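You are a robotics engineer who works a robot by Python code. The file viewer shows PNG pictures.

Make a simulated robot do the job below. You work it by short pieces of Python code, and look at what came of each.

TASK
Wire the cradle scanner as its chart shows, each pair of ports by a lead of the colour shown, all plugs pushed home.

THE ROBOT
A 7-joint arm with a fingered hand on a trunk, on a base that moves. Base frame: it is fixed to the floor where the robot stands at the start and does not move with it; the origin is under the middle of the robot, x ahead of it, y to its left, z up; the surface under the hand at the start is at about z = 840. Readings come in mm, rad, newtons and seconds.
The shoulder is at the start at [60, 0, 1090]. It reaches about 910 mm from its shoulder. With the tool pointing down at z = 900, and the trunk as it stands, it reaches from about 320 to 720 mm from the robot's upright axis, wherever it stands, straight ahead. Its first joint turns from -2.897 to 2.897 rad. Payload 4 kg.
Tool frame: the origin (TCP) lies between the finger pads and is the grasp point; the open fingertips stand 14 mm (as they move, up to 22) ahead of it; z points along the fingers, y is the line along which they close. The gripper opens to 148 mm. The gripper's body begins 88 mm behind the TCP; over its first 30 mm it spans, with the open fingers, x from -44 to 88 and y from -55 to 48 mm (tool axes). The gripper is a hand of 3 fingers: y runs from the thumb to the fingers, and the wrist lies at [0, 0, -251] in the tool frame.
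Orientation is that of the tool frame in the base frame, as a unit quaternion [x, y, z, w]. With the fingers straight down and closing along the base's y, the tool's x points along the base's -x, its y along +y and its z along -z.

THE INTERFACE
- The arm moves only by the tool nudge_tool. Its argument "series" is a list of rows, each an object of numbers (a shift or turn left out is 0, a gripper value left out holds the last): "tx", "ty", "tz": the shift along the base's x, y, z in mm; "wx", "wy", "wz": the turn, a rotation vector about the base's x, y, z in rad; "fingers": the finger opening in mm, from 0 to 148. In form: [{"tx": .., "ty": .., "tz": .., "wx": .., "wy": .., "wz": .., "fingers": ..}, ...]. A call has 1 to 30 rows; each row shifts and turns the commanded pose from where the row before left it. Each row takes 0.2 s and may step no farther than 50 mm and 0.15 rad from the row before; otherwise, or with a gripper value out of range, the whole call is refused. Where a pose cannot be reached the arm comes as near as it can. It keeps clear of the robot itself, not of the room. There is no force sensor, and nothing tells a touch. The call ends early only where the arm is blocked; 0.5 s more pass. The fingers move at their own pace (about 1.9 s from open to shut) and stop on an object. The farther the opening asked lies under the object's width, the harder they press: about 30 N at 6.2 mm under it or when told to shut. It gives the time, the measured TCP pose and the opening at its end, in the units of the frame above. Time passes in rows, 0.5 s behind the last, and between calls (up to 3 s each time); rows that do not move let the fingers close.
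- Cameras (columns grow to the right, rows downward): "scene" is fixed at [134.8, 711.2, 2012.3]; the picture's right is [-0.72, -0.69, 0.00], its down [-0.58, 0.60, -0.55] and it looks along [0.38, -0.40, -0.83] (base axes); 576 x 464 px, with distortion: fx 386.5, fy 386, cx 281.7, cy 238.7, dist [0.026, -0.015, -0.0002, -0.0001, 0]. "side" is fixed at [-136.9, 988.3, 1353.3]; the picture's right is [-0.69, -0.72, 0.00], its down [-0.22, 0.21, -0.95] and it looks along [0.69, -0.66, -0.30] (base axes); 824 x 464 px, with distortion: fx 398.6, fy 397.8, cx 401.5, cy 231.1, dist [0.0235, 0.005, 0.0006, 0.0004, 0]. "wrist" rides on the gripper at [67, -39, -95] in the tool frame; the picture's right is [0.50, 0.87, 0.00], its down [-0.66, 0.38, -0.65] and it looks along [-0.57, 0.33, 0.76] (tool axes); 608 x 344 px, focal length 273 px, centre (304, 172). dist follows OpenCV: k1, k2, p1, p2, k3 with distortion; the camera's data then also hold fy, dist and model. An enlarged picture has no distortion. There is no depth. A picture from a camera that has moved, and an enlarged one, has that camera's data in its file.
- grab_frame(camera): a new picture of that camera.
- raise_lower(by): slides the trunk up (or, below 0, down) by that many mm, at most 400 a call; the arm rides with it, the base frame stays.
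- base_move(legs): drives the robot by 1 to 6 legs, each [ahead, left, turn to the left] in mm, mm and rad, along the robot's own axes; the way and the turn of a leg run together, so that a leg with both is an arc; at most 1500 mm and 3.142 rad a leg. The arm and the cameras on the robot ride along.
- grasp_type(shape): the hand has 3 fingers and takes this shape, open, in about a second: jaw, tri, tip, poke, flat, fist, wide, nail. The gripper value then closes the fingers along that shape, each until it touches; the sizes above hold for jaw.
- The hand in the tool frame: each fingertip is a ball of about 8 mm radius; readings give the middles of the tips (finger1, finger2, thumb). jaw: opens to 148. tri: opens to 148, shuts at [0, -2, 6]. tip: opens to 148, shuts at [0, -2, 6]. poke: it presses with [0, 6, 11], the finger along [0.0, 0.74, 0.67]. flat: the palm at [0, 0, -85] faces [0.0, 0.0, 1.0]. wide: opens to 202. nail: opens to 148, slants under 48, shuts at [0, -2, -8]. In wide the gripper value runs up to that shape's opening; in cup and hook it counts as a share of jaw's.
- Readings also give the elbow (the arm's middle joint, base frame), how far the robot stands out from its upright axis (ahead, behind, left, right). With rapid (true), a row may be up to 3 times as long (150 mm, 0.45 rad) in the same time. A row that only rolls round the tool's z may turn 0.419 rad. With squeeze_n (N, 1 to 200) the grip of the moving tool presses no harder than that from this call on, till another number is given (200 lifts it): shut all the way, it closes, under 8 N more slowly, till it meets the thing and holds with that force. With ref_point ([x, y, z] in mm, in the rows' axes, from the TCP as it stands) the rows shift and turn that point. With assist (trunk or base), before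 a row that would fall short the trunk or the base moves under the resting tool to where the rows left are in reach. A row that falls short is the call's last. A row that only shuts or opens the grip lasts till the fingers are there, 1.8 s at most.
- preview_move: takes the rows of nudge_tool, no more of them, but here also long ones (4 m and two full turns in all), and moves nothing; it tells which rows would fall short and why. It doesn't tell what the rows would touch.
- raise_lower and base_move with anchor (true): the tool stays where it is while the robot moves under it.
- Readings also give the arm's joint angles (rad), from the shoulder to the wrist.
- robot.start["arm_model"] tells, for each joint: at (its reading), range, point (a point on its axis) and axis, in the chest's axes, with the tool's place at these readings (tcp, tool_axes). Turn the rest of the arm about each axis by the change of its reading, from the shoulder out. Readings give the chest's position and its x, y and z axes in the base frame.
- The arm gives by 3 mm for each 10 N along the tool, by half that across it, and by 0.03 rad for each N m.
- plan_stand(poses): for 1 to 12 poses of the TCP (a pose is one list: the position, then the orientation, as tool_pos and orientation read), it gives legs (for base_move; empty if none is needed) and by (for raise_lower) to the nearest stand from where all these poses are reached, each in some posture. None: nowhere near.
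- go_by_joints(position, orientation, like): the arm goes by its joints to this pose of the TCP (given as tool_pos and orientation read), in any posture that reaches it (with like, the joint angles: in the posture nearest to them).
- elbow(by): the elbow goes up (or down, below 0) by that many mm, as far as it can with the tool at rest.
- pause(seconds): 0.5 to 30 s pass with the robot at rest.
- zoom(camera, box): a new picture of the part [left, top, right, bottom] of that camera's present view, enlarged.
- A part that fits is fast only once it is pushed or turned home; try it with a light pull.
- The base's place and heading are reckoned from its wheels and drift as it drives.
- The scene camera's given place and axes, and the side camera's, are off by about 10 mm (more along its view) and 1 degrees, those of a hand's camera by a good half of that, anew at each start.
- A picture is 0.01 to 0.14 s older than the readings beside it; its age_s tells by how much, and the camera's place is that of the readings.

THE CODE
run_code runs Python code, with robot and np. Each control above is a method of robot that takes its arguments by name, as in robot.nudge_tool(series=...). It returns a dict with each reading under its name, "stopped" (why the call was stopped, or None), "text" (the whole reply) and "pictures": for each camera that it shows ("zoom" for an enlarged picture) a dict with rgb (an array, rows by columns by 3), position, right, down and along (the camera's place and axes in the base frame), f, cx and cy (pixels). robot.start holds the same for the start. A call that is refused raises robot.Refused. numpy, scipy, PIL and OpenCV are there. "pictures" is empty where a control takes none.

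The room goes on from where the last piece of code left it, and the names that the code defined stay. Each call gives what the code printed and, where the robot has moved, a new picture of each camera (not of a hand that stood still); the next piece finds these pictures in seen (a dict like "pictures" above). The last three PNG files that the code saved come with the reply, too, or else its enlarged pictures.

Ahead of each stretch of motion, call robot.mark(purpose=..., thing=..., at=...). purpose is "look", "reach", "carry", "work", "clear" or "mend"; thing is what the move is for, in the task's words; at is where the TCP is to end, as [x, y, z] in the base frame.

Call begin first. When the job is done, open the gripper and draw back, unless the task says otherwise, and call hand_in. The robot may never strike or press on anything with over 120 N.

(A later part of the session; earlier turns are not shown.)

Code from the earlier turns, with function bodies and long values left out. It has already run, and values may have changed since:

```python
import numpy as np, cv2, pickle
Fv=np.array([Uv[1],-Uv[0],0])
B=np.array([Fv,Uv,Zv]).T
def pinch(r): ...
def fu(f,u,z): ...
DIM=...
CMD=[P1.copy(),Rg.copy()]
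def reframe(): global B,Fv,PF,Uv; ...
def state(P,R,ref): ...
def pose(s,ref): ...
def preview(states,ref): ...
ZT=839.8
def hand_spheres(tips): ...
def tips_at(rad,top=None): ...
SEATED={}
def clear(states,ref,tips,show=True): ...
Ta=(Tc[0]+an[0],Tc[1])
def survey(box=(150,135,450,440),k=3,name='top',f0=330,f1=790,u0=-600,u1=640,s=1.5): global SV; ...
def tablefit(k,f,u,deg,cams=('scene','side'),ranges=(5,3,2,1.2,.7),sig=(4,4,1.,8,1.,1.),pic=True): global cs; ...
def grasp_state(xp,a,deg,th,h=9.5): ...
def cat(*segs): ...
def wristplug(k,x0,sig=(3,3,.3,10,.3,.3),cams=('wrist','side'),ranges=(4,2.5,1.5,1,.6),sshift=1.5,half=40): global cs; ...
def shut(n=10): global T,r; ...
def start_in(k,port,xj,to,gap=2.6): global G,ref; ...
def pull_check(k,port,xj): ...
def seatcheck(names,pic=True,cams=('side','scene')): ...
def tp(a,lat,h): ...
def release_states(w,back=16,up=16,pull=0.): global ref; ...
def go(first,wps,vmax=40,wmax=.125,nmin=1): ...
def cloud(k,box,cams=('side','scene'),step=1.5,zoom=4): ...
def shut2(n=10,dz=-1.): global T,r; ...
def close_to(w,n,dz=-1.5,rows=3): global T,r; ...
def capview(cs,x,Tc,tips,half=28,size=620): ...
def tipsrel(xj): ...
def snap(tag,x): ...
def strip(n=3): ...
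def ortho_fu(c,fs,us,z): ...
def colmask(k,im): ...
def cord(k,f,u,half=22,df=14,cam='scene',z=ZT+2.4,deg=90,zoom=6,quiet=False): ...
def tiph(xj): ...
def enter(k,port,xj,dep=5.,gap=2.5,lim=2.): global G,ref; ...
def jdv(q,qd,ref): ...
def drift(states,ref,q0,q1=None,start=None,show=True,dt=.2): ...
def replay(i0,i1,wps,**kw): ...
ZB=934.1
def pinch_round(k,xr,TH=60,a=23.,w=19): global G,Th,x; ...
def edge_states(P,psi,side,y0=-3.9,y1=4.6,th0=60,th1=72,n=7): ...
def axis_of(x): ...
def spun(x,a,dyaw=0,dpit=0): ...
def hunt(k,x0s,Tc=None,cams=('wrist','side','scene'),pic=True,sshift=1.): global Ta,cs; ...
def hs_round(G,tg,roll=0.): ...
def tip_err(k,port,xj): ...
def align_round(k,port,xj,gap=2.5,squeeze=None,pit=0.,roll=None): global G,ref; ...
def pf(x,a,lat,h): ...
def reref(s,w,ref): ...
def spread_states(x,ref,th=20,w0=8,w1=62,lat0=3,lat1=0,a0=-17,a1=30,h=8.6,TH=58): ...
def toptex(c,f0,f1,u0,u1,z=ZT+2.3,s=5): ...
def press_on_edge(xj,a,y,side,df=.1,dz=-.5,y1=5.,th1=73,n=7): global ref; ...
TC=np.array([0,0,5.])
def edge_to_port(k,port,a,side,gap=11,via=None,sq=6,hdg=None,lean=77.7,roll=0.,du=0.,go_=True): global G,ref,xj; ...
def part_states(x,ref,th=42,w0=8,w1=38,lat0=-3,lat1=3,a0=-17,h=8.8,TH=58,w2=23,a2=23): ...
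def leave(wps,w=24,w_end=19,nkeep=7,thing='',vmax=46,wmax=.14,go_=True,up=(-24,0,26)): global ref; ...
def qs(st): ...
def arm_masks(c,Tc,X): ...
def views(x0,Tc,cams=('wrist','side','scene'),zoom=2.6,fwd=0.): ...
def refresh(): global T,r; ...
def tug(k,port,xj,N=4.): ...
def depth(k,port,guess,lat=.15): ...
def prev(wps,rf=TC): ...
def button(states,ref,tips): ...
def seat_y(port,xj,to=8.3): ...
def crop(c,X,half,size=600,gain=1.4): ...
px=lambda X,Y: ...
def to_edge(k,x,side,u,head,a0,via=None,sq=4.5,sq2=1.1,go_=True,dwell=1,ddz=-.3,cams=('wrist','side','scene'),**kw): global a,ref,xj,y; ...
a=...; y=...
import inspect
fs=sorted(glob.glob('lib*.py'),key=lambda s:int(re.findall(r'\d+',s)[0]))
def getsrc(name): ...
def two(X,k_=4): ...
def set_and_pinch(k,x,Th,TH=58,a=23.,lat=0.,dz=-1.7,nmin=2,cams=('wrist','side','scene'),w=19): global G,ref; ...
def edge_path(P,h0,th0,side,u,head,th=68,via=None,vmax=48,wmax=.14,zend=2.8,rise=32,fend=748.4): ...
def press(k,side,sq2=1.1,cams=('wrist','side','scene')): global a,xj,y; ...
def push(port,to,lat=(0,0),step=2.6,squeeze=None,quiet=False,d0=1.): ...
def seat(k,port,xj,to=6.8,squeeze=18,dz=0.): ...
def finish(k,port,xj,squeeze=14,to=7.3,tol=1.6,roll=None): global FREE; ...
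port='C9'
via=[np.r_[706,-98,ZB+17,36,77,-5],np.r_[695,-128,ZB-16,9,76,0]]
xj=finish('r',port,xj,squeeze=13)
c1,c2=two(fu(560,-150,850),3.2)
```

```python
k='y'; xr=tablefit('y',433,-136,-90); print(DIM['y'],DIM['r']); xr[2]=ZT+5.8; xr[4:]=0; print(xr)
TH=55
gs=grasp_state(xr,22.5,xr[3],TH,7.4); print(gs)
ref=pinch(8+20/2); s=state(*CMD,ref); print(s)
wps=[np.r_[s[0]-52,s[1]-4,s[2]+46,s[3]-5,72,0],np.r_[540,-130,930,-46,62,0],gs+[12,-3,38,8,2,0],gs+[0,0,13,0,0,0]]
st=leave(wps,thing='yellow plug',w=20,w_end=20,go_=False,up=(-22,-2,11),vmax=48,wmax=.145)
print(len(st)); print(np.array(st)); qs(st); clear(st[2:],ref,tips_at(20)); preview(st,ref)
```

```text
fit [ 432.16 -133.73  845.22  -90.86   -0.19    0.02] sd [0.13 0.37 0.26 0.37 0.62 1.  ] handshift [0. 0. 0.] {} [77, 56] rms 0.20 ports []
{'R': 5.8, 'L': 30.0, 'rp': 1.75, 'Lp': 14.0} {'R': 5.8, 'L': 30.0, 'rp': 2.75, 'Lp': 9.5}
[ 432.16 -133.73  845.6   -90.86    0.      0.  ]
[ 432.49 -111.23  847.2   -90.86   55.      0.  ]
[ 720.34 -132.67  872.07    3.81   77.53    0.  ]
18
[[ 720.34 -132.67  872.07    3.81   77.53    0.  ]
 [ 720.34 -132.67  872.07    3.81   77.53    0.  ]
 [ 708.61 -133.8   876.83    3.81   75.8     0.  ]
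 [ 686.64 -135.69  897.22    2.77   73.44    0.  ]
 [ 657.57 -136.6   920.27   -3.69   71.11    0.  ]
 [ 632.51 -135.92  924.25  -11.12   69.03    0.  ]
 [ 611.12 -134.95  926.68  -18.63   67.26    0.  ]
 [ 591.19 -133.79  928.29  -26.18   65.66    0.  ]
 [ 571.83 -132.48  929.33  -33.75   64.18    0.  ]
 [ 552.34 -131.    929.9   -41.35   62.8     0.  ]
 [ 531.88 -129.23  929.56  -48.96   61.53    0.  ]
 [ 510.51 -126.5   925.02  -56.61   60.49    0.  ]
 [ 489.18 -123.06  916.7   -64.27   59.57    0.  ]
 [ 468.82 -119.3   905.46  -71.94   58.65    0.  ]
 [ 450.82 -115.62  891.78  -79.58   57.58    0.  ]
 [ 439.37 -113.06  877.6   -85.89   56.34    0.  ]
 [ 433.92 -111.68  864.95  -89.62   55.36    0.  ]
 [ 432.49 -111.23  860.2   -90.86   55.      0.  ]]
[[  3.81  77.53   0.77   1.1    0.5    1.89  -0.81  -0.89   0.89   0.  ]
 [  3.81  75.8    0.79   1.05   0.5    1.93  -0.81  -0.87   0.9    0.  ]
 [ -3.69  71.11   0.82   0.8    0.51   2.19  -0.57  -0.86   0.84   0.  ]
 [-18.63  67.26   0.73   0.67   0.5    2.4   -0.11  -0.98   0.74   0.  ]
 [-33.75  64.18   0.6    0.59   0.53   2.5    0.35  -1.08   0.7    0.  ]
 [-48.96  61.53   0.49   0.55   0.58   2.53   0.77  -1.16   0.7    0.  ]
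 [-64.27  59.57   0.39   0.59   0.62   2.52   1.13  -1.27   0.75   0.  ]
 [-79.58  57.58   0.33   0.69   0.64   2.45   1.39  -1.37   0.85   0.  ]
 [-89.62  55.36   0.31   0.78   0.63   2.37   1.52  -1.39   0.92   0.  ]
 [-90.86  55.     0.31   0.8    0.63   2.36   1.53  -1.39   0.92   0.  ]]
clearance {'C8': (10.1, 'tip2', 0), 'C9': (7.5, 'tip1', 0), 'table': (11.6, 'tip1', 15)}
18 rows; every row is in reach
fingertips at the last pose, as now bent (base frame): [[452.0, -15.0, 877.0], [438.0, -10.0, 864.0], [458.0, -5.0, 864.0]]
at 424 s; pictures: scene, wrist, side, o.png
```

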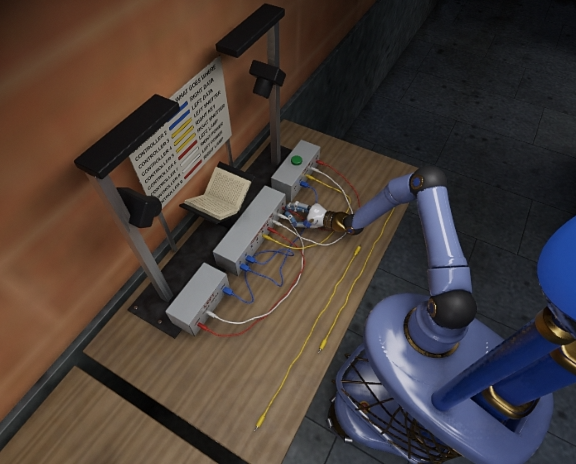

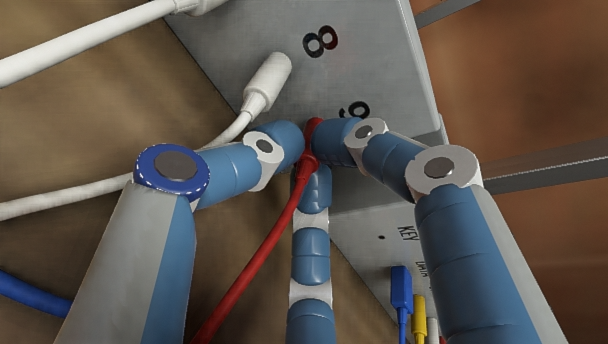

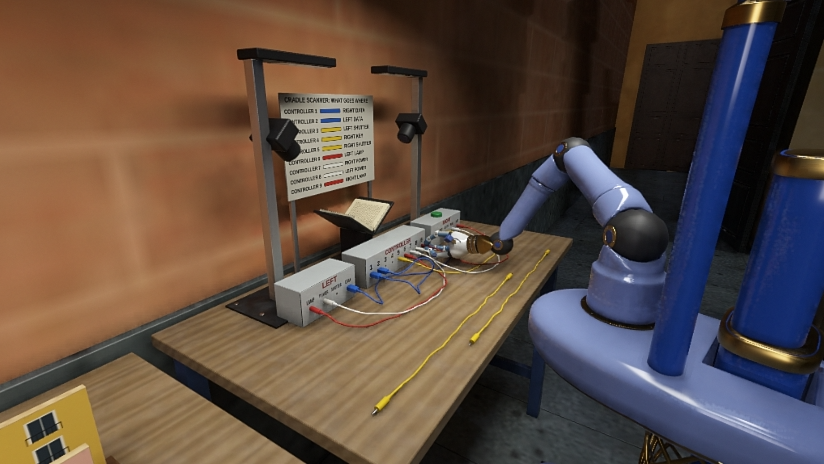

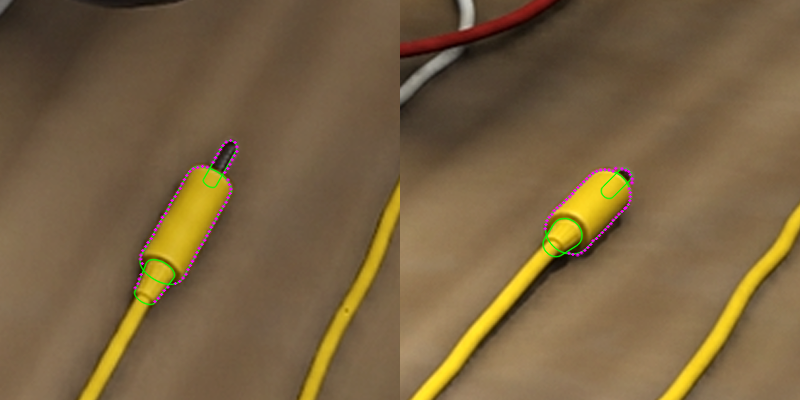

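```python
st=leave(wps,thing='yellow plug',w=20,w_end=20,up=(-22,-2,11),vmax=48,wmax=.145)
x,Th=wristplug(k,xr,sig=(1,1,.2,3,.3,.01),cams=('wrist','side','scene')); print(x, B.T@(Th[0]-CMD[0]))
```

```text
t 428.5 cmd [ 432.49 -111.23  860.2   -90.86   55.      0.  ] meas-cmd [ 0.97 -1.21 -0.41 -0.05  0.13  0.07] w 18.9 tips [[16.1, 9.2, 5.9], [-14.5, 8.7, 6.6], [0.3, -18.2, 6.0]] q [ 0.29  0.79  0.6   2.35  1.54 -1.37  0.92] trunk 65.0
fit [ 432.06 -133.74  845.59  -90.77   -0.05   -0.  ] sd [0.24 0.7  0.19 0.23 0.27 0.01] handshift [1.49 0.67 0.04] {} [121, 23, 0] rms 0.31 ports []
hand-cmd [ 1.97  0.07 -0.17] tips in plug frame [[-6.9, 2.1, 37.1], [-21.7, -12.7, 14.7], [-22.5, 18.0, 14.6]]
[ 432.06 -133.74  845.59  -90.77   -0.05   -0.  ] [ 1.97  0.07 -0.17]
at 429 s; pictures: scene, wrist, side, o.png
```

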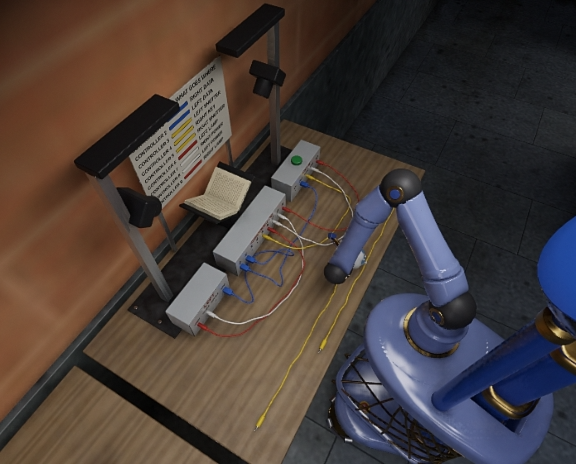

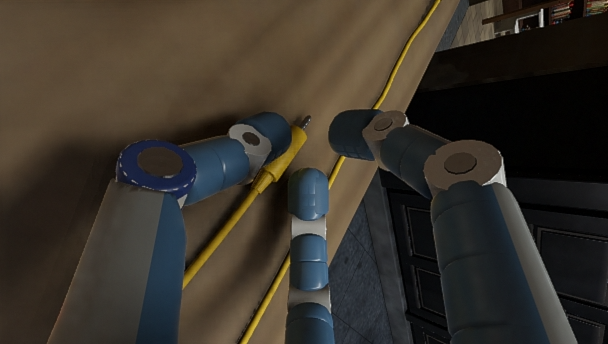

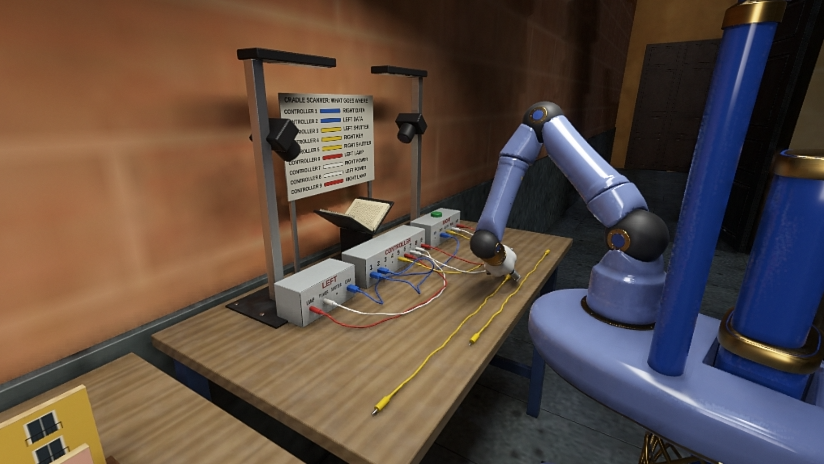

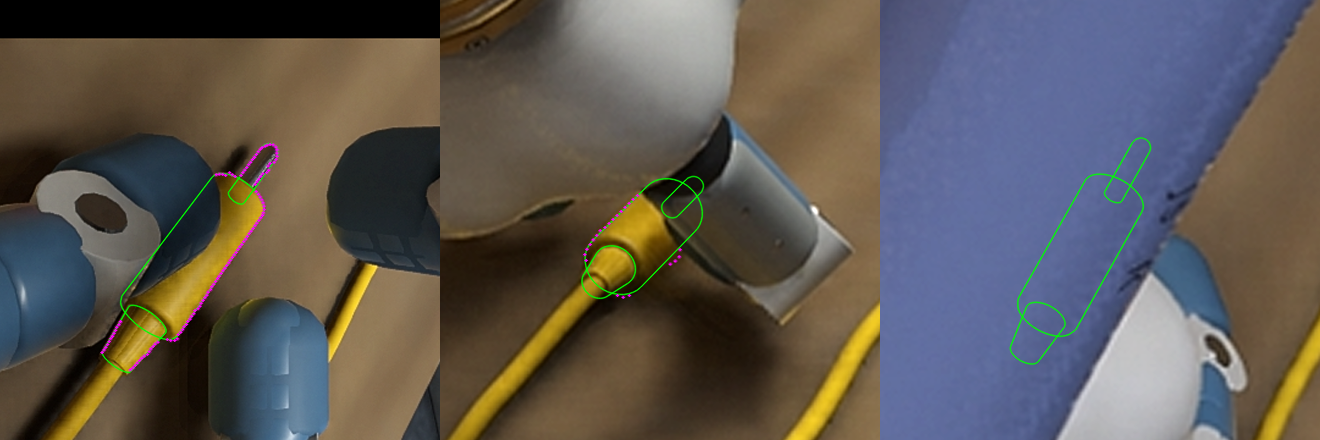

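```python
x=set_and_pinch(k,x,Th,TH=55,a=22.3,lat=-1.4,dz=-2,nmin=3,w=20,cams=('wrist','side')); print(x)
st=to_edge(k,x,-1,140,-57,22,go_=False,th=69,rise=38)
print(np.array(st)); qs(st); clear(st[2:],ref,tips_at(10))
```

```text
t 430.1 cmd [ 429.39 -111.48  845.33  -90.77   55.      0.  ] meas-cmd [ 2.81 -0.92  0.06  0.05  0.27  0.19] w 11.6 tips [[8.4, 4.8, 4.0], [-11.6, 7.5, 6.4], [0.5, -12.2, 4.9]] q [ 0.27  0.83  0.58  2.35  1.51 -1.38  0.96] trunk 65.0
fit [ 429.98 -133.86  845.59  -91.89   -1.77    0.  ] sd [0.91 0.92 0.4  0.57 0.76 0.01] handshift [ 0.53 -0.17  0.5 ] {} [87, 3] rms 0.32 ports []
change [-2.08 -0.12 -0.01 -1.12 -1.77  0.  ] tips in plug frame [[-13.4, 0.8, 16.2], [-19.8, -11.6, 1.4], [-21.2, 11.5, 2.8]]
[ 429.98 -133.86  845.59  -91.89   -1.77    0.  ]
[[ 429.4  -110.2   844.95  -90.77   55.      0.  ]
 [ 436.24 -104.84  854.28  -89.77   56.16    0.  ]
 [ 454.56  -90.47  873.85  -87.33   58.67    0.  ]
 [ 486.52  -65.4   892.81  -83.6    61.17    0.15]
 [ 520.36  -38.86  906.46  -80.27   63.      0.83]
 [ 554.8   -11.85  917.95  -77.1    64.55    1.82]
 [ 589.59   15.44  927.93  -73.97   65.9     3.04]
 [ 624.68   42.96  936.58  -70.8    67.08    4.47]
 [ 660.03   70.69  943.8   -67.51   68.07    6.16]
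 [ 695.68   98.65  949.07  -63.92   68.79    8.2 ]
 [ 725.67  122.17  950.29  -60.36   69.     10.51]
 [ 743.07  135.82  945.11  -57.84   69.     13.06]
 [ 748.4   140.    942.7   -57.     69.     14.  ]]
[[-90.77  55.     0.28   0.83   0.58   2.35   1.5   -1.37   0.97   0.  ]
 [-89.77  56.16   0.25   0.82   0.59   2.35   1.52  -1.39   0.95   0.  ]
 [-87.33  58.67   0.2    0.8    0.61   2.32   1.56  -1.45   0.91   0.  ]
 [-83.6   61.17   0.13   0.8    0.64   2.25   1.58  -1.51   0.85   0.  ]
 [-80.27  63.     0.06   0.81   0.65   2.17   1.58  -1.56   0.79   0.  ]
 [-77.1   64.55  -0.01   0.83   0.66   2.07   1.57  -1.6    0.73   0.  ]
 [-73.97  65.9   -0.07   0.86   0.66   1.97   1.54  -1.63   0.67   0.  ]
 [-70.8   67.08  -0.13   0.9    0.66   1.86   1.5   -1.65   0.62   0.  ]
 [-67.51  68.07  -0.19   0.93   0.65   1.75   1.45  -1.65   0.56   0.  ]
 [-63.92  68.79  -0.24   0.98   0.65   1.63   1.4   -1.63   0.5    0.  ]
 [-60.36  69.    -0.28   1.01   0.64   1.54   1.34  -1.59   0.47   0.  ]
 [-57.84  69.    -0.29   1.04   0.64   1.5    1.29  -1.56   0.49   0.  ]
 [-57.    69.    -0.3    1.05   0.63   1.49   1.28  -1.54   0.5    0.  ]]
 [-57.    69.    -0.3    1.05   0.63   1.49   1.28  -1.54   0.5    0.  ]]
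clearance {'box1': (4.8, 'tip1', 10)}
at 430 s; pictures: scene, wrist, side, o.png
```

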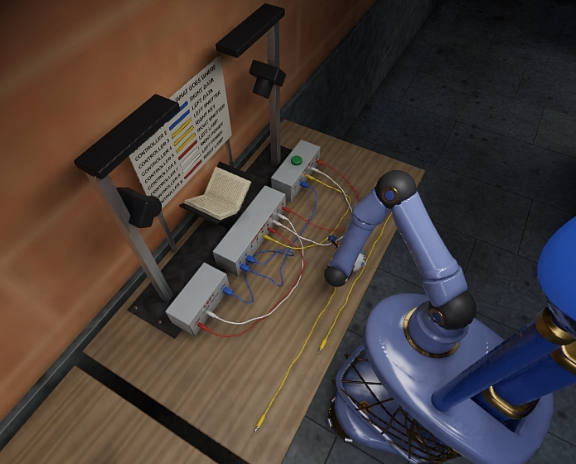

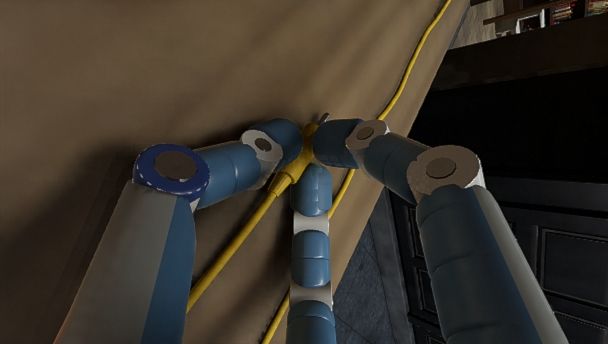

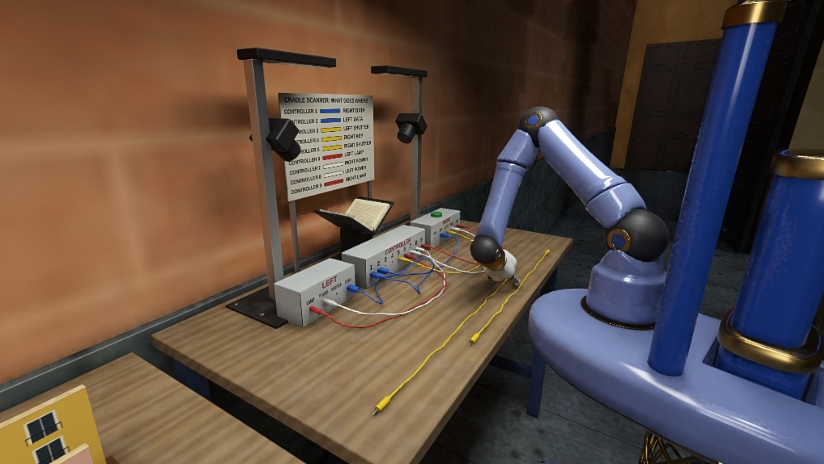

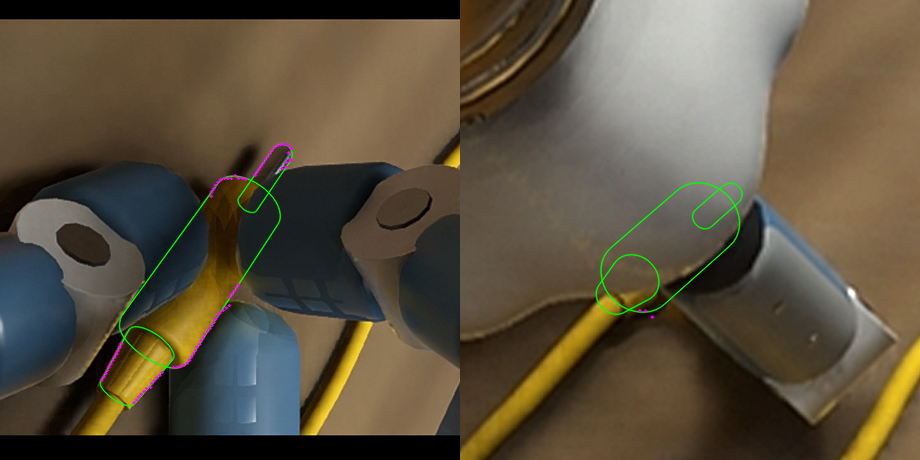

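```python
ok=to_edge(k,x,-1,140,-57,20.8,th=69,rise=38); print(ok,xj,a,y)
```

```text
t 433.2 cmd [748.4 140.  942.7 -57.   69.   14. ] meas-cmd [ 1.56  0.28 -0.21 -0.12 -0.02 -0.43] w 9.9 tips [[8.0, 5.4, 4.1], [-10.9, 7.6, 5.8], [-0.1, -12.6, 6.0]] q [-0.3   1.06  0.63  1.47  1.28 -1.54  0.49] trunk 65.0
fit [761.24 119.68 945.74 -59.42  10.21   0.  ] sd [0.87 0.84 1.05 0.8  1.91 0.01] handshift [ 0.14  0.26 -0.04] {} [69, 0, 7] rms 0.23 ports []
tips in plug frame [[-14.7, -4.1, 17.2], [-21.3, -11.8, 1.0], [-21.4, 10.6, 5.7]] a 21.4 y -3.4 hand-cmd [ 1.28  0.49 -0.17]
P [750.54 137.79 941.95]
Pt [747.99 137.79 939.4 ] raw end [748.56 140.36 935.47 -57.    73.    30.  ]
t 434.9 cmd [748.56 138.56 935.2  -57.    73.    30.  ] meas-cmd [ 0.67 -0.05  3.02  0.02  0.09 -0.12] w 10.9 tips [[10.4, 5.9, 5.5], [-10.2, 9.1, 6.6], [0.5, -13.1, 6.0]] q [-0.31  1.08  0.59  1.55  1.16 -1.58  0.86] trunk 65.0
fit [759.09 118.57 944.34 -57.26   9.99   0.  ] sd [0.48 0.51 0.92 0.36 1.28 0.01] handshift [ 0.4   0.58 -0.13] {} [81, 2, 31] rms 0.23 ports []
tips in plug frame [[-14.9, -5.7, 10.9], [-22.0, -9.2, -8.4], [-21.3, 12.9, 2.5]] a 21.7 y 3.4 hand-cmd [0.88 0.56 1.99]
True [759.09 118.57 944.34 -57.26   9.99   0.  ] 21.657864968406013 3.4466603402261473
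at 435 s; pictures: scene, wrist, side, o1.png, o.png
```

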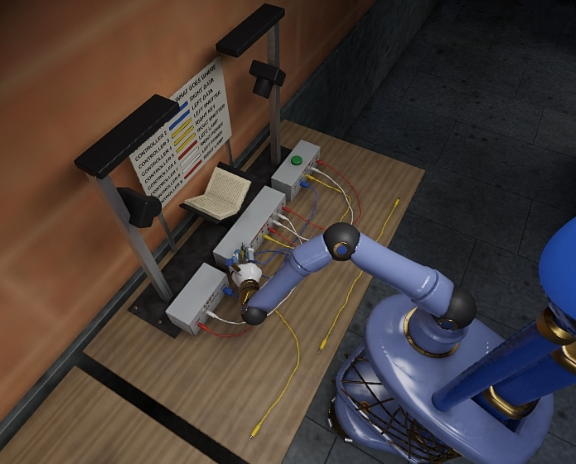

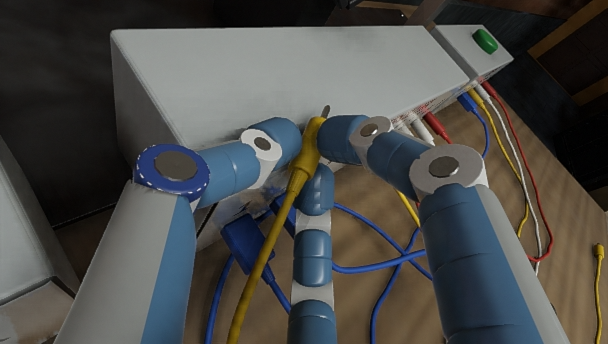

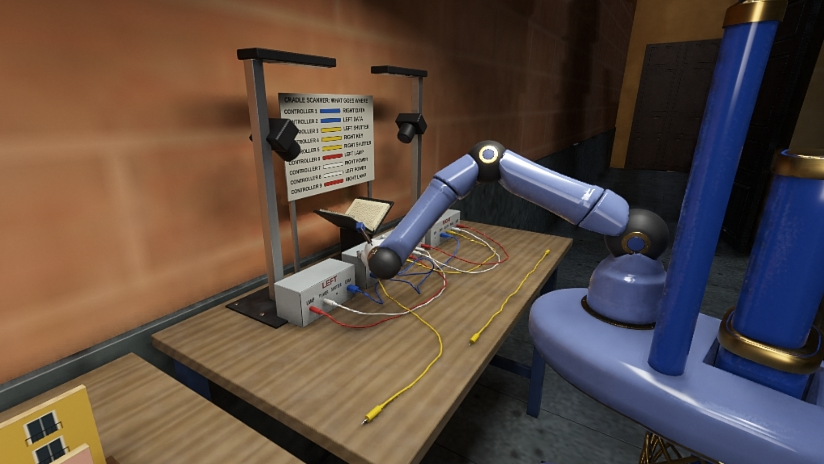

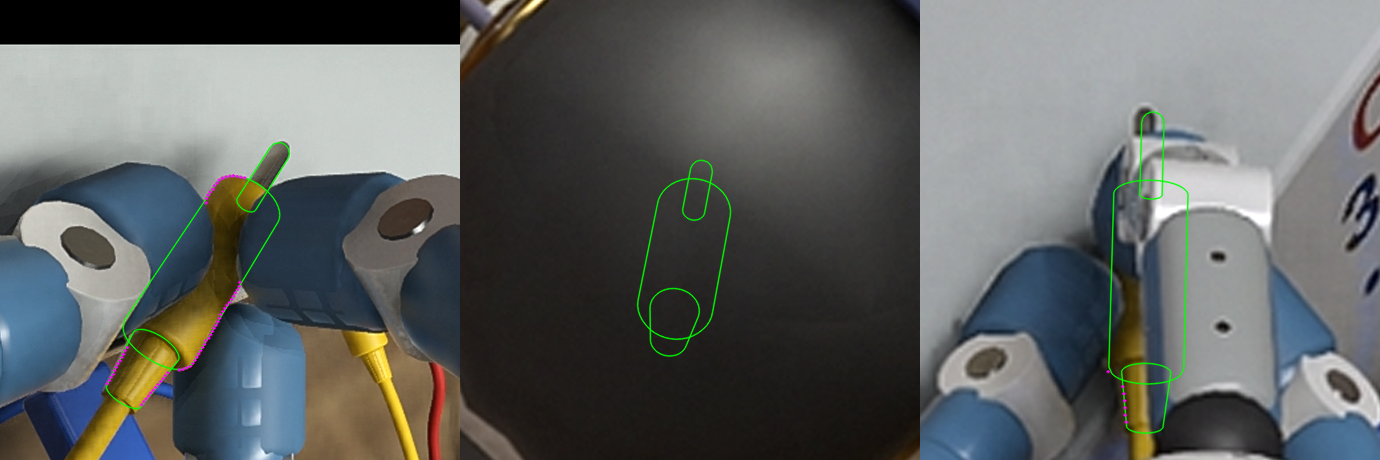

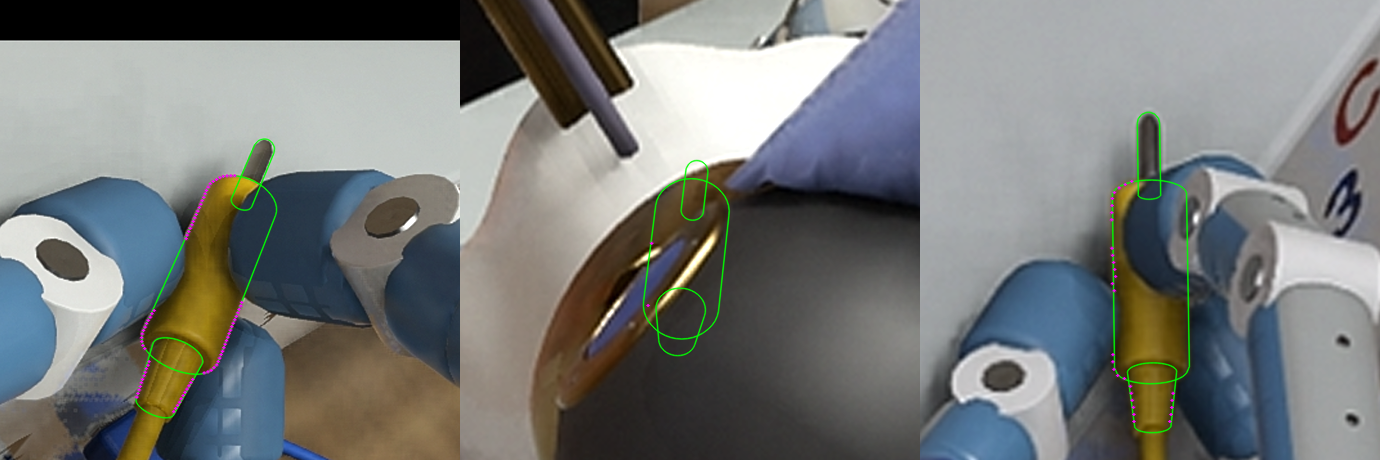

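```python
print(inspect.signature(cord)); 
for f_ in fs:
    t_=open(f_).read()
    if 'def cord' in t_: print(f_, t_[t_.index('def cord'):][:1500])
print(c1.keys(), c1['raw']['rgb'].shape, c2['raw']['rgb'].shape)
```

```text
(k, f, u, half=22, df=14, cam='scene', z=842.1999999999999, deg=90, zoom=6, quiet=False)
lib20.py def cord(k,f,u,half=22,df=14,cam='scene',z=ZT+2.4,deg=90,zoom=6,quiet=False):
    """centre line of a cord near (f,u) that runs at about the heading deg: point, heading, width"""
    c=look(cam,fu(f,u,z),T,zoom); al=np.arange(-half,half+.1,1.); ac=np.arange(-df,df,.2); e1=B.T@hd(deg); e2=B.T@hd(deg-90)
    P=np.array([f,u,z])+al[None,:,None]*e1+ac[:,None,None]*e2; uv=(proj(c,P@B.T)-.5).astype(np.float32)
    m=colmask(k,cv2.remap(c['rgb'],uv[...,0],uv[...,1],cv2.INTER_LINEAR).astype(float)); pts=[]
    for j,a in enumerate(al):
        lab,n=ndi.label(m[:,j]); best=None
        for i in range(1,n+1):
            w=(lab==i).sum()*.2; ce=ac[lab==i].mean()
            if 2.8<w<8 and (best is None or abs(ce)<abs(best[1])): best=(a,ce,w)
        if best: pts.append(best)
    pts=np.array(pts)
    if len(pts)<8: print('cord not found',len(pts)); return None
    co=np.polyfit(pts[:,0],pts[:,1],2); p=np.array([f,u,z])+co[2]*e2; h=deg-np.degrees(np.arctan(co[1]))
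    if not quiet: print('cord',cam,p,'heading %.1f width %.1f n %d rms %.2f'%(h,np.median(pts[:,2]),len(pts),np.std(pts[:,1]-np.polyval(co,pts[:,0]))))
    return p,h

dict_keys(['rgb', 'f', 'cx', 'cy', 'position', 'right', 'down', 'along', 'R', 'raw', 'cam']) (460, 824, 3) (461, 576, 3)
at 435 s; pictures: none, as the robot has not moved
```

```python
sidep=np.array([(143,260),(165,267),(185,262),(205,245),(225,225),(245,213),(268,215),(284,230),(285,245),(275,258),(255,262),(230,263),(180,266),(130,275)],float)
scp=np.array([(82,507),(110,512),(135,502),(160,478),(190,452),(225,445),(250,455),(263,468),(250,472),(220,464),(190,457),(140,452),(100,458)],float)/1.5
def ray(c,p):
    d=c['R']@np.array([(p[0]+.5-c['cx'])/c['f'],(p[1]+.5-c['cy'])/c['f'],1]); return np.array(c['position']),d/np.linalg.norm(d)
tt=np.linspace(0,len(sidep)-1,400); sd_=np.c_[np.interp(tt,range(len(sidep)),sidep[:,0]),np.interp(tt,range(len(sidep)),sidep[:,1])]
for p in scp:
    o,d=ray(c2,p); res=[]
    for j,q in enumerate(sd_):
        o2,d2=ray(c1,q); t=np.linalg.lstsq(np.c_[d,-d2],o2-o,rcond=None)[0]; X=o+t[0]*d; res.append((np.linalg.norm(X-o2-t[1]*d2),tt[j],*(B.T@X)))
    res=np.array(res); mins=[i for i in range(len(res)) if (i==0 or res[i,0]<res[i-1,0]) and (i==len(res)-1 or res[i,0]<res[i+1,0]) and res[i,0]<4]
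    print((p*1.5).round(), [res[i].round(1).tolist() for i in mins])
S=hand_spheres(tips_at(9.5)); p_,R_=pose(np.r_[702,82.6,879.1,0,76,0],TC)
for s_ in S: 
    X=B.T@(R_@s_[0]+p_)
    if X[2]<900: print(s_[2],X.round(0),s_[1])
```

```text
[ 82. 507.] [[0.2, 0.1, 709.0, 123.0, 880.5], [0.7, 12.7, 715.1, 115.1, 863.7]]
[110. 512.] [[0.0, 1.0, 691.2, 114.2, 875.2], [0.1, 12.3, 692.1, 113.0, 872.8]]
[135. 502.] [[0.2, 2.1, 678.7, 99.9, 878.5], [0.3, 11.9, 680.8, 96.8, 872.3]]
[160. 478.] [[0.0, 3.1, 669.2, 80.0, 890.9], [0.7, 11.5, 678.8, 65.2, 862.1]]
[190. 452.] [[0.1, 4.3, 655.5, 60.2, 909.0], [0.1, 11.0, 674.4, 28.9, 851.2]]
[225. 445.] [[0.0, 5.5, 634.2, 47.3, 917.0], [0.2, 9.9, 654.9, 10.1, 850.3]]
[250. 455.] [[0.2, 6.5, 616.6, 42.4, 910.6], [0.1, 8.9, 630.3, 16.2, 863.8]]
[263. 468.] [[1.3, 8.0, 609.9, 34.5, 887.4]]
[250. 472.] [[0.2, 6.5, 607.8, 58.6, 917.6], [0.0, 8.9, 620.7, 34.0, 872.7]]
[220. 464.] [[0.1, 5.4, 626.9, 67.6, 925.7], [0.0, 10.1, 647.0, 31.8, 859.9]]
[190. 457.] [[0.1, 4.3, 652.7, 65.1, 911.3], [0.1, 11.0, 671.3, 34.2, 853.9]]
[140. 452.] [[0.1, 2.3, 704.6, 50.9, 858.2], [0.2, 11.8, 708.8, 44.6, 846.2]]
[100. 458.] [[0.1, 0.7, 731.4, 65.1, 848.5], [0.1, 12.4, 733.9, 61.7, 841.9]]
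tip0 [705.  83. 888.] 8.0
dist0 [702.  83. 898.] 8.3
tip1 [702.  74. 874.] 8.0
dist1 [695.  66. 871.] 8.3
dist1 [689.  59. 868.] 8.3
fing1 [677.  53. 868.] 10.0
fing1 [665.  47. 867.] 10.0
fing1 [652.  41. 867.] 10.0
fing1 [638.  44. 872.] 10.0
fing1 [624.  48. 878.] 10.0
fing1 [609.  51. 884.] 10.0
palm [598.  53. 887.] 15.0
tip2 [702.  91. 874.] 8.0
dist2 [693.  97. 873.] 8.3
dist2 [684. 102. 872.] 8.3
fing2 [673. 110. 870.] 10.0
fing2 [663. 118. 868.] 10.0
fing2 [652. 126. 866.] 10.0
fing2 [638. 122. 872.] 10.0
fing2 [624. 118. 878.] 10.0
fing2 [609. 114. 884.] 10.0
palm [598. 112. 887.] 15.0
at 435 s; pictures: none, as the robot has not moved
```

```python
port='C3'
via=[np.r_[706,122,ZB+17,-37,77,5],np.r_[694,90,ZB-10,-8,76,0]]
st=edge_to_port('y',port,21.5,-1,hdg=0,sq=8,lean=74,via=via,go_=False)
print(np.array(st)); qs(st); clear(st[6:]+[np.r_[729,82.6,879.1,0,74,0]],ref,tips_at(9.5))
```

```text
[[746.96 135.2  941.8  -57.    73.    30.  ]
 [746.66 135.2  942.89 -57.    73.    30.  ]
 [746.16 135.2  945.43 -57.    74.    30.  ]
 [745.93 136.13 946.98 -57.    74.56  28.22]
 [744.31 137.61 950.61 -57.    75.91  23.88]
 [739.22 138.15 953.43 -56.93  77.    17.32]
 [728.79 134.99 953.08 -52.8   77.    12.26]
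 [718.52 130.47 952.5  -47.04  77.     8.9 ]
 [709.84 125.41 951.73 -40.89  77.     6.29]
 [704.29 119.61 950.45 -34.52  76.99   4.3 ]
 [700.48 112.64 947.33 -28.03  76.89   2.72]
 [697.4  105.1  942.36 -21.49  76.71   1.43]
 [695.1   97.45 935.24 -14.89  76.43   0.47]
 [694.    90.24 924.61  -8.25  76.02   0.  ]
 [697.61  85.26 901.75  -3.03  75.02   0.  ]
 [701.31  83.19 884.75  -0.72  74.25   0.  ]
 [702.6   82.58 879.08  -0.    74.     0.  ]]
[[-57.    73.    -0.31   1.08   0.6    1.56   1.16  -1.58   0.87   0.  ]
 [-57.    74.    -0.32   1.08   0.59   1.55   1.16  -1.6    0.87   0.  ]
 [-57.    75.91  -0.35   1.09   0.58   1.51   1.2   -1.63   0.74   0.  ]
 [-52.8   77.    -0.35   1.04   0.56   1.6    1.2   -1.62   0.59   0.  ]
 [-40.89  77.    -0.28   0.93   0.54   1.88   1.06  -1.53   0.6    0.  ]
 [-28.03  76.89  -0.2    0.84   0.49   2.1    0.81  -1.42   0.66   0.  ]
 [-14.89  76.43  -0.1    0.81   0.4    2.25   0.46  -1.34   0.73   0.  ]
 [ -3.03  75.02   0.01   0.87   0.3    2.26   0.07  -1.28   0.81   0.  ]
 [ -0.    74.     0.03   0.93   0.27   2.21  -0.04  -1.26   0.82   0.  ]]
 [ -0.    74.     0.03   0.93   0.27   2.21  -0.04  -1.26   0.82   0.  ]]
clearance {'box1': (8.5, 'tip0', 11), 'C2': (2.9, 'dist2', 11), 'table': (17.9, 'fing2', 11)}
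at 435 s; pictures: none, as the robot has not moved
```

```python
xj=edge_to_port('y',port,21.5,-1,hdg=0,sq=8,lean=74,via=via)
print(xj, tip_err('y',port,xj)); c1,c2=two(fu(680,70,880),5.5)
```

```text
t 438.7 cmd [702.6   82.58 879.08  -0.    74.     0.  ] meas-cmd [ 2.59 -0.7  -0.25 -0.2   0.08 -0.23] w 10.5 tips [[9.6, 5.3, 3.9], [-8.8, 7.0, 4.0], [0.6, -11.2, 5.1]] q [ 0.04  0.93  0.28  2.21 -0.03 -1.25  0.81] trunk 65.0
fit [724.04  82.24 877.84   1.38   2.79  -0.  ] sd [0.25 0.24 0.21 0.49 0.45 0.01] handshift [ 0.29 -0.08  0.  ] {} [80, 39, 47] rms 0.29 ports []
tips in plug frame [[-17.3, 0.6, 12.8], [-22.3, -10.0, -1.4], [-21.0, 10.4, -2.8]] a 21.7 y 2.1 hand-cmd [ 1.59 -0.42 -0.13]
anchor [0.99 0.27 0.22] sd [0.2  0.13 0.06] corr 0.99 4758
fit [723.79  82.52 878.14   1.54   2.8   -0.  ] sd [0.25 0.22 0.2  0.45 0.42 0.01] handshift [ 0.11 -0.28  0.14] {} [80, 38, 46] rms 0.29 ports []
front-port [-25.31  -0.06  -0.94] tip-port [-11.33   0.31  -0.26] hand-cmd [ 1.1  -0.02  0.37]
tips in plug frame [[-17.5, 0.8, 13.0], [-22.6, -9.8, -1.2], [-21.2, 10.6, -2.6]]
[723.79  82.52 878.14   1.54   2.8   -0.  ] [-11.33   0.31  -0.26]
at 439 s; pictures: scene, wrist, side, o.png, a.png, b.png
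```

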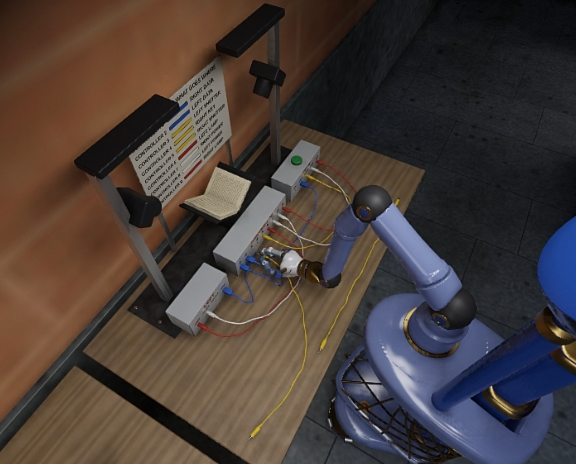

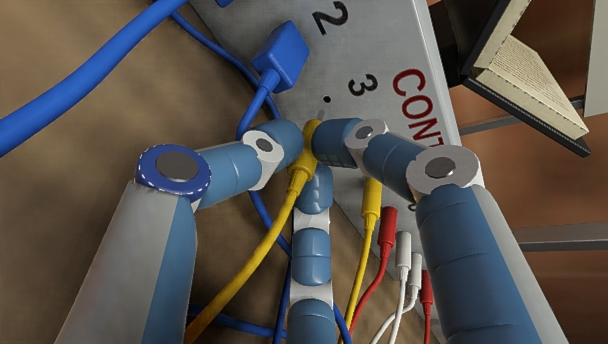

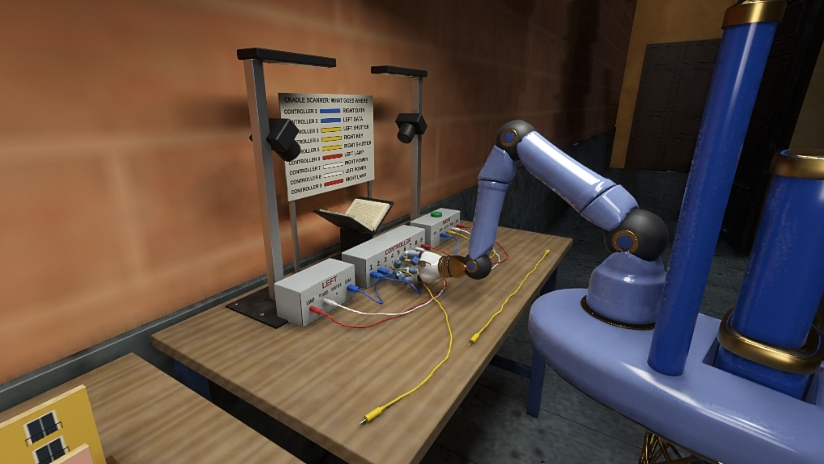

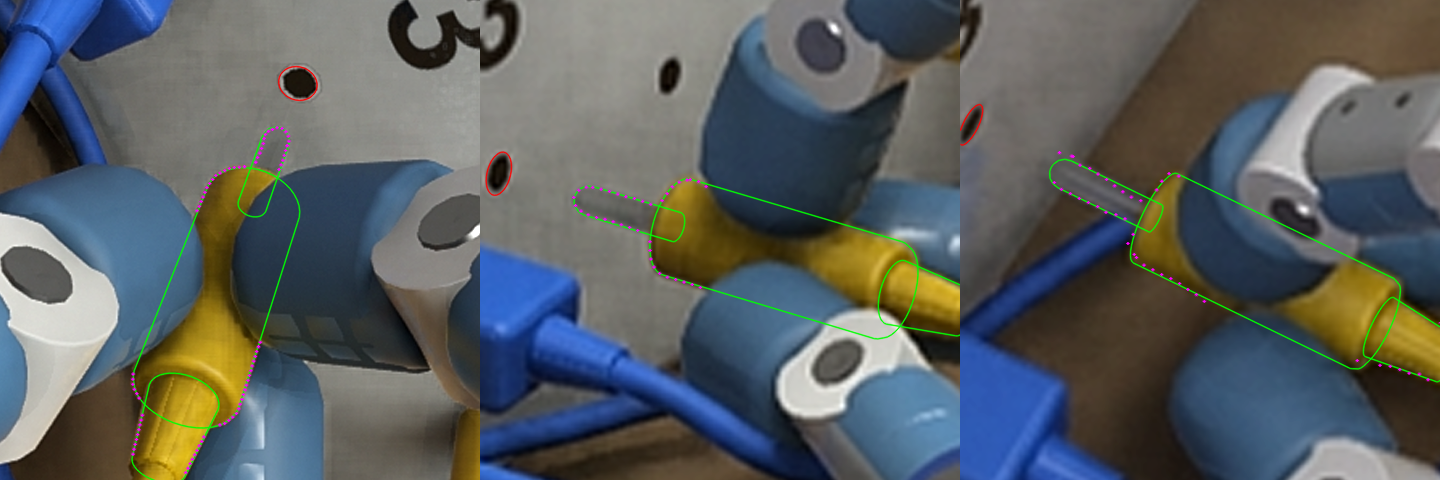

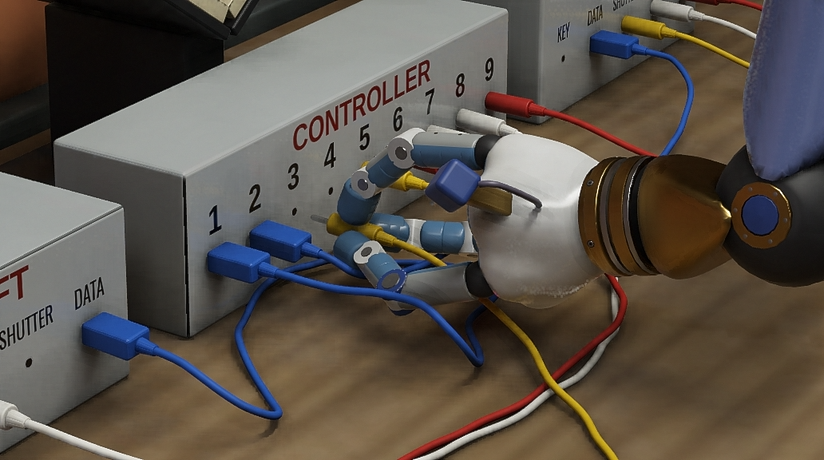

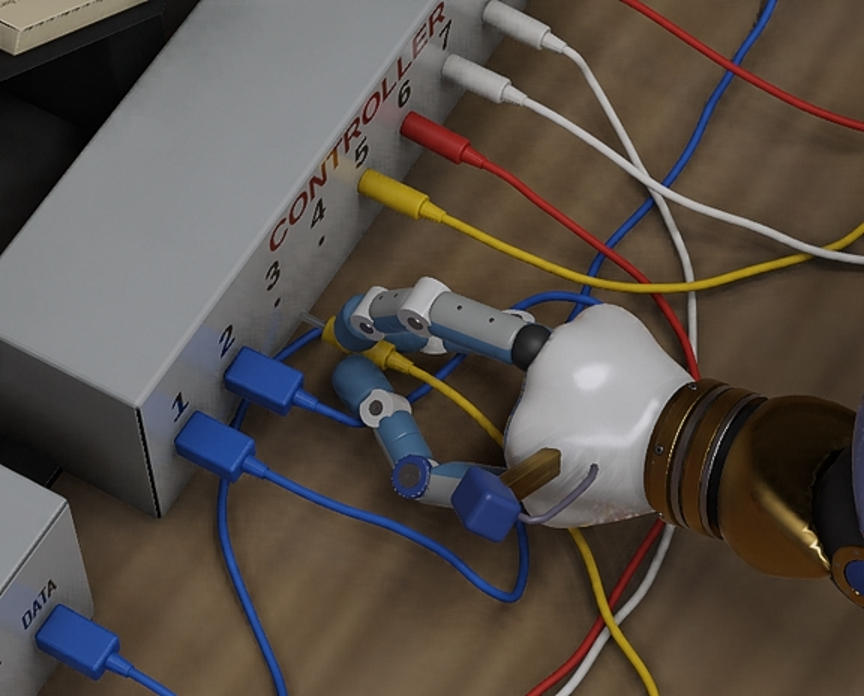

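```python
xj=align_round('y',port,xj,squeeze=15,gap=2.8); FREE=(Ta[0]-CMD[0])@Fv; print(xj,tip_err('y',port,xj),FREE)
```

```text
t 439.7 cmd [732.3   82.58 879.08  -1.54  71.2    0.  ] meas-cmd [ 1.38 -1.19 -0.04  0.23  0.07  0.02] w 9.2 tips [[8.3, 4.6, 4.4], [-8.8, 7.0, 4.0], [0.1, -11.1, 5.2]] q [ 0.02  0.89  0.3   2.18  0.03 -1.15  0.8 ] trunk 65.0
anchor [ 1.17 -0.03  0.09] sd [0.22 0.15 0.08] corr 1.00 3860
fit [732.22  81.84 878.77  -0.88  -1.21  -0.  ] sd [0.25 0.23 0.22 0.43 0.42 0.01] handshift [ 0.06 -0.26  0.28] {} [75, 33, 42] rms 0.27 ports []
front-port [-16.88  -0.74  -0.31] tip-port [-2.89 -0.96 -0.61] hand-cmd [ 1.23 -0.29  0.37]
tips in plug frame [[-17.6, 0.9, 11.5], [-22.1, -9.6, -1.4], [-21.2, 10.5, -3.0]]
[732.22  81.84 878.77  -0.88  -1.21  -0.  ] [-2.89 -0.96 -0.61] 1.2313116993919138
at 440 s; pictures: scene, wrist, side, o.png
```

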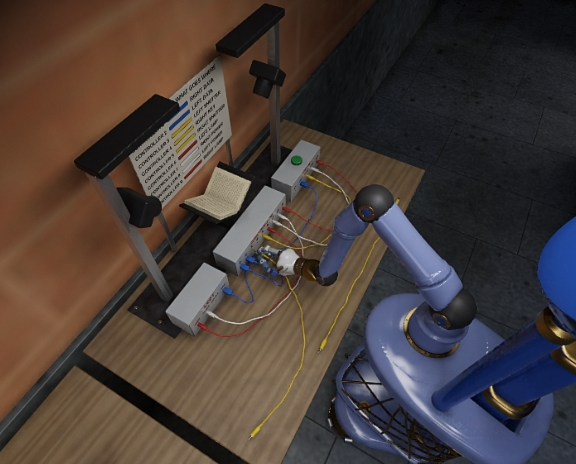

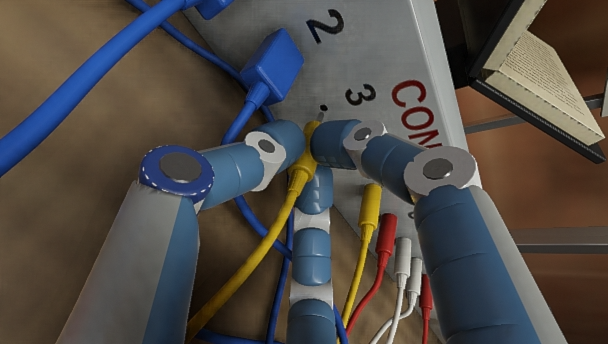

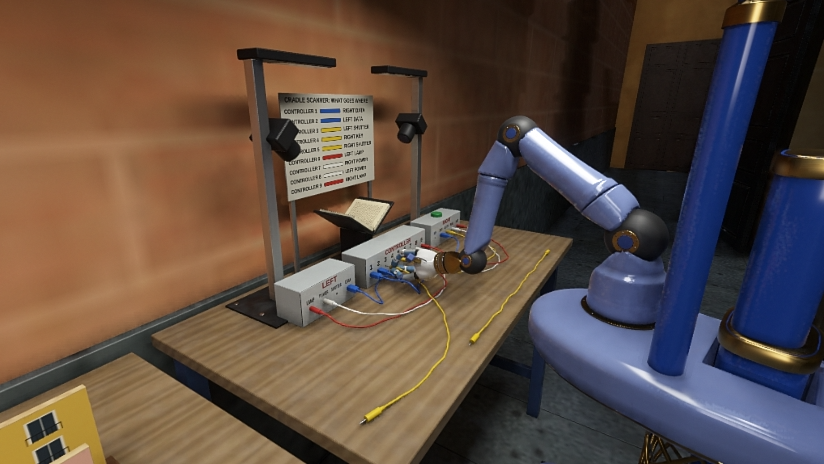

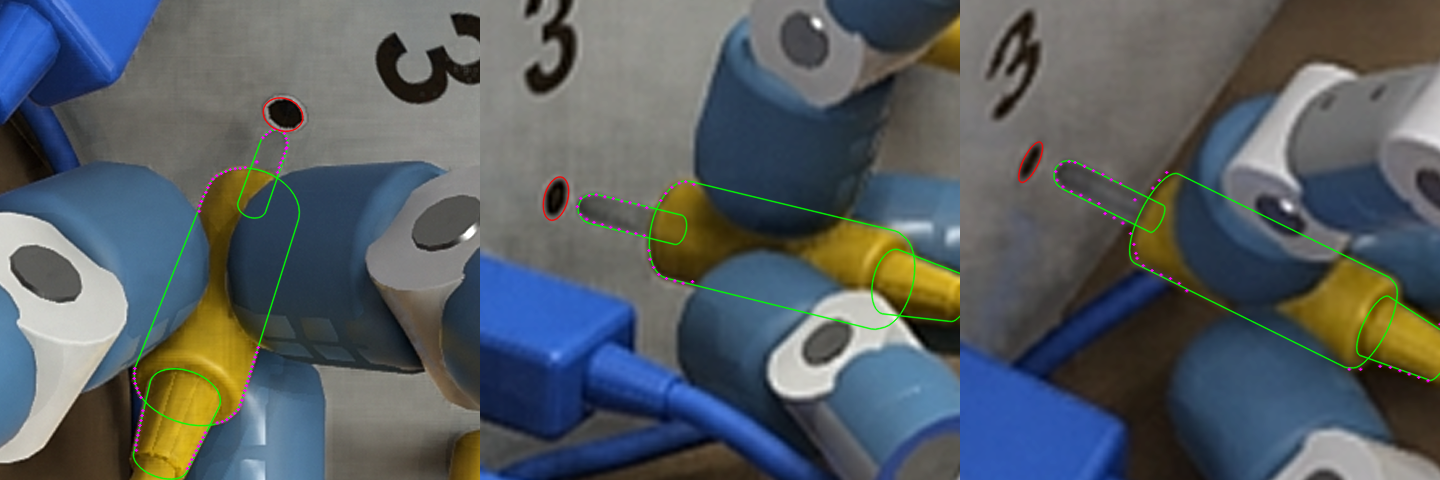

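```python
xj=seat_y(port,xj,to=8.6); print(xj-np.r_[PF[port],0,0,0])
```

```text
t 441.0 cmd [740.6   82.8  879.38  -1.54  71.2    0.  ] meas-cmd [-0.01 -0.91  0.82  0.16 -0.01 -0.09] w 9.2 tips [[7.8, 4.2, 4.1], [-8.8, 7.0, 4.0], [0.1, -11.1, 5.2]] q [ 0.02  0.89  0.3   2.16  0.04 -1.13  0.8 ] trunk 65.0
anchor [-0.13  0.64  0.57] sd [0.25 0.17 0.1 ] corr 0.99 3107
fit [739.18  82.95 879.36  -1.41  -0.51  -0.  ] sd [0.3  0.23 0.24 0.69 0.77 0.01] handshift [ 0.08 -0.1  -0.04] {} [61, 21, 31] rms 0.26 ports []
front-port [-9.92  0.37  0.28] tip-port [4.08 0.03 0.16] hand-cmd [-0.06  0.54  0.53]
tips in plug frame [[-17.8, 1.6, 11.3], [-22.0, -9.2, -0.9], [-21.3, 10.9, -2.6]]
t 442.4 cmd [757.7   82.8  879.38  -1.54  71.2    0.  ] meas-cmd [-5.43 -0.66  1.74  0.18 -0.18  0.01] w 9.4 tips [[6.9, 4.0, 3.3], [-8.8, 7.0, 4.0], [-0.7, -10.3, 5.4]] q [ 0.02  0.9   0.3   2.12  0.04 -1.09  0.79] trunk 65.0
anchor [-0.83  0.5   1.53] sd [0.15 0.12 0.08] corr 0.99 1639
fit [749.44  82.63 879.12  -0.45  -0.64  -0.  ] sd [0.28 0.13 0.13 0.78 0.95 0.01] handshift [ 0.   -0.22 -0.14] {} [56, 14, 20] rms 0.28 ports []
front-port [0.34 0.05 0.04] tip-port [14.34 -0.07 -0.11] hand-cmd [-6.24  0.28  1.39]
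tips in plug frame [[-18.2, 1.7, 11.8], [-21.5, -8.7, 0.1], [-20.4, 10.3, -1.9]]
t 443.5 cmd [748.12  82.8  879.38  -1.54  71.2    0.  ] meas-cmd [ 2.71 -1.18  1.67  0.08  0.11 -0.01] w 8.7 tips [[8.2, 4.0, 4.2], [-8.8, 7.0, 4.0], [0.2, -11.3, 4.3]] q [ 0.02  0.9   0.3   2.13  0.04 -1.1   0.8 ] trunk 65.0
anchor [-0.47  0.34  1.17] sd [0.14 0.11 0.08] corr 0.99 1536
fit [749.43  82.62 879.13  -0.23  -0.56  -0.  ] sd [0.27 0.13 0.13 0.76 0.88 0.01] handshift [ 0.02 -0.19 -0.13] {} [58, 13, 21] rms 0.26 ports []
front-port [0.33 0.03 0.05] tip-port [14.33 -0.02 -0.08] hand-cmd [2.25 0.15 1.05]
tips in plug frame [[-18.0, 2.2, 12.3], [-22.6, -8.8, -0.2], [-22.3, 11.6, -1.6]]
pull N 3.4
[ 0.33  0.03  0.05 -0.23 -0.56 -0.  ]
at 443 s; pictures: scene, wrist, side, o1.png, o2.png, o.png
```

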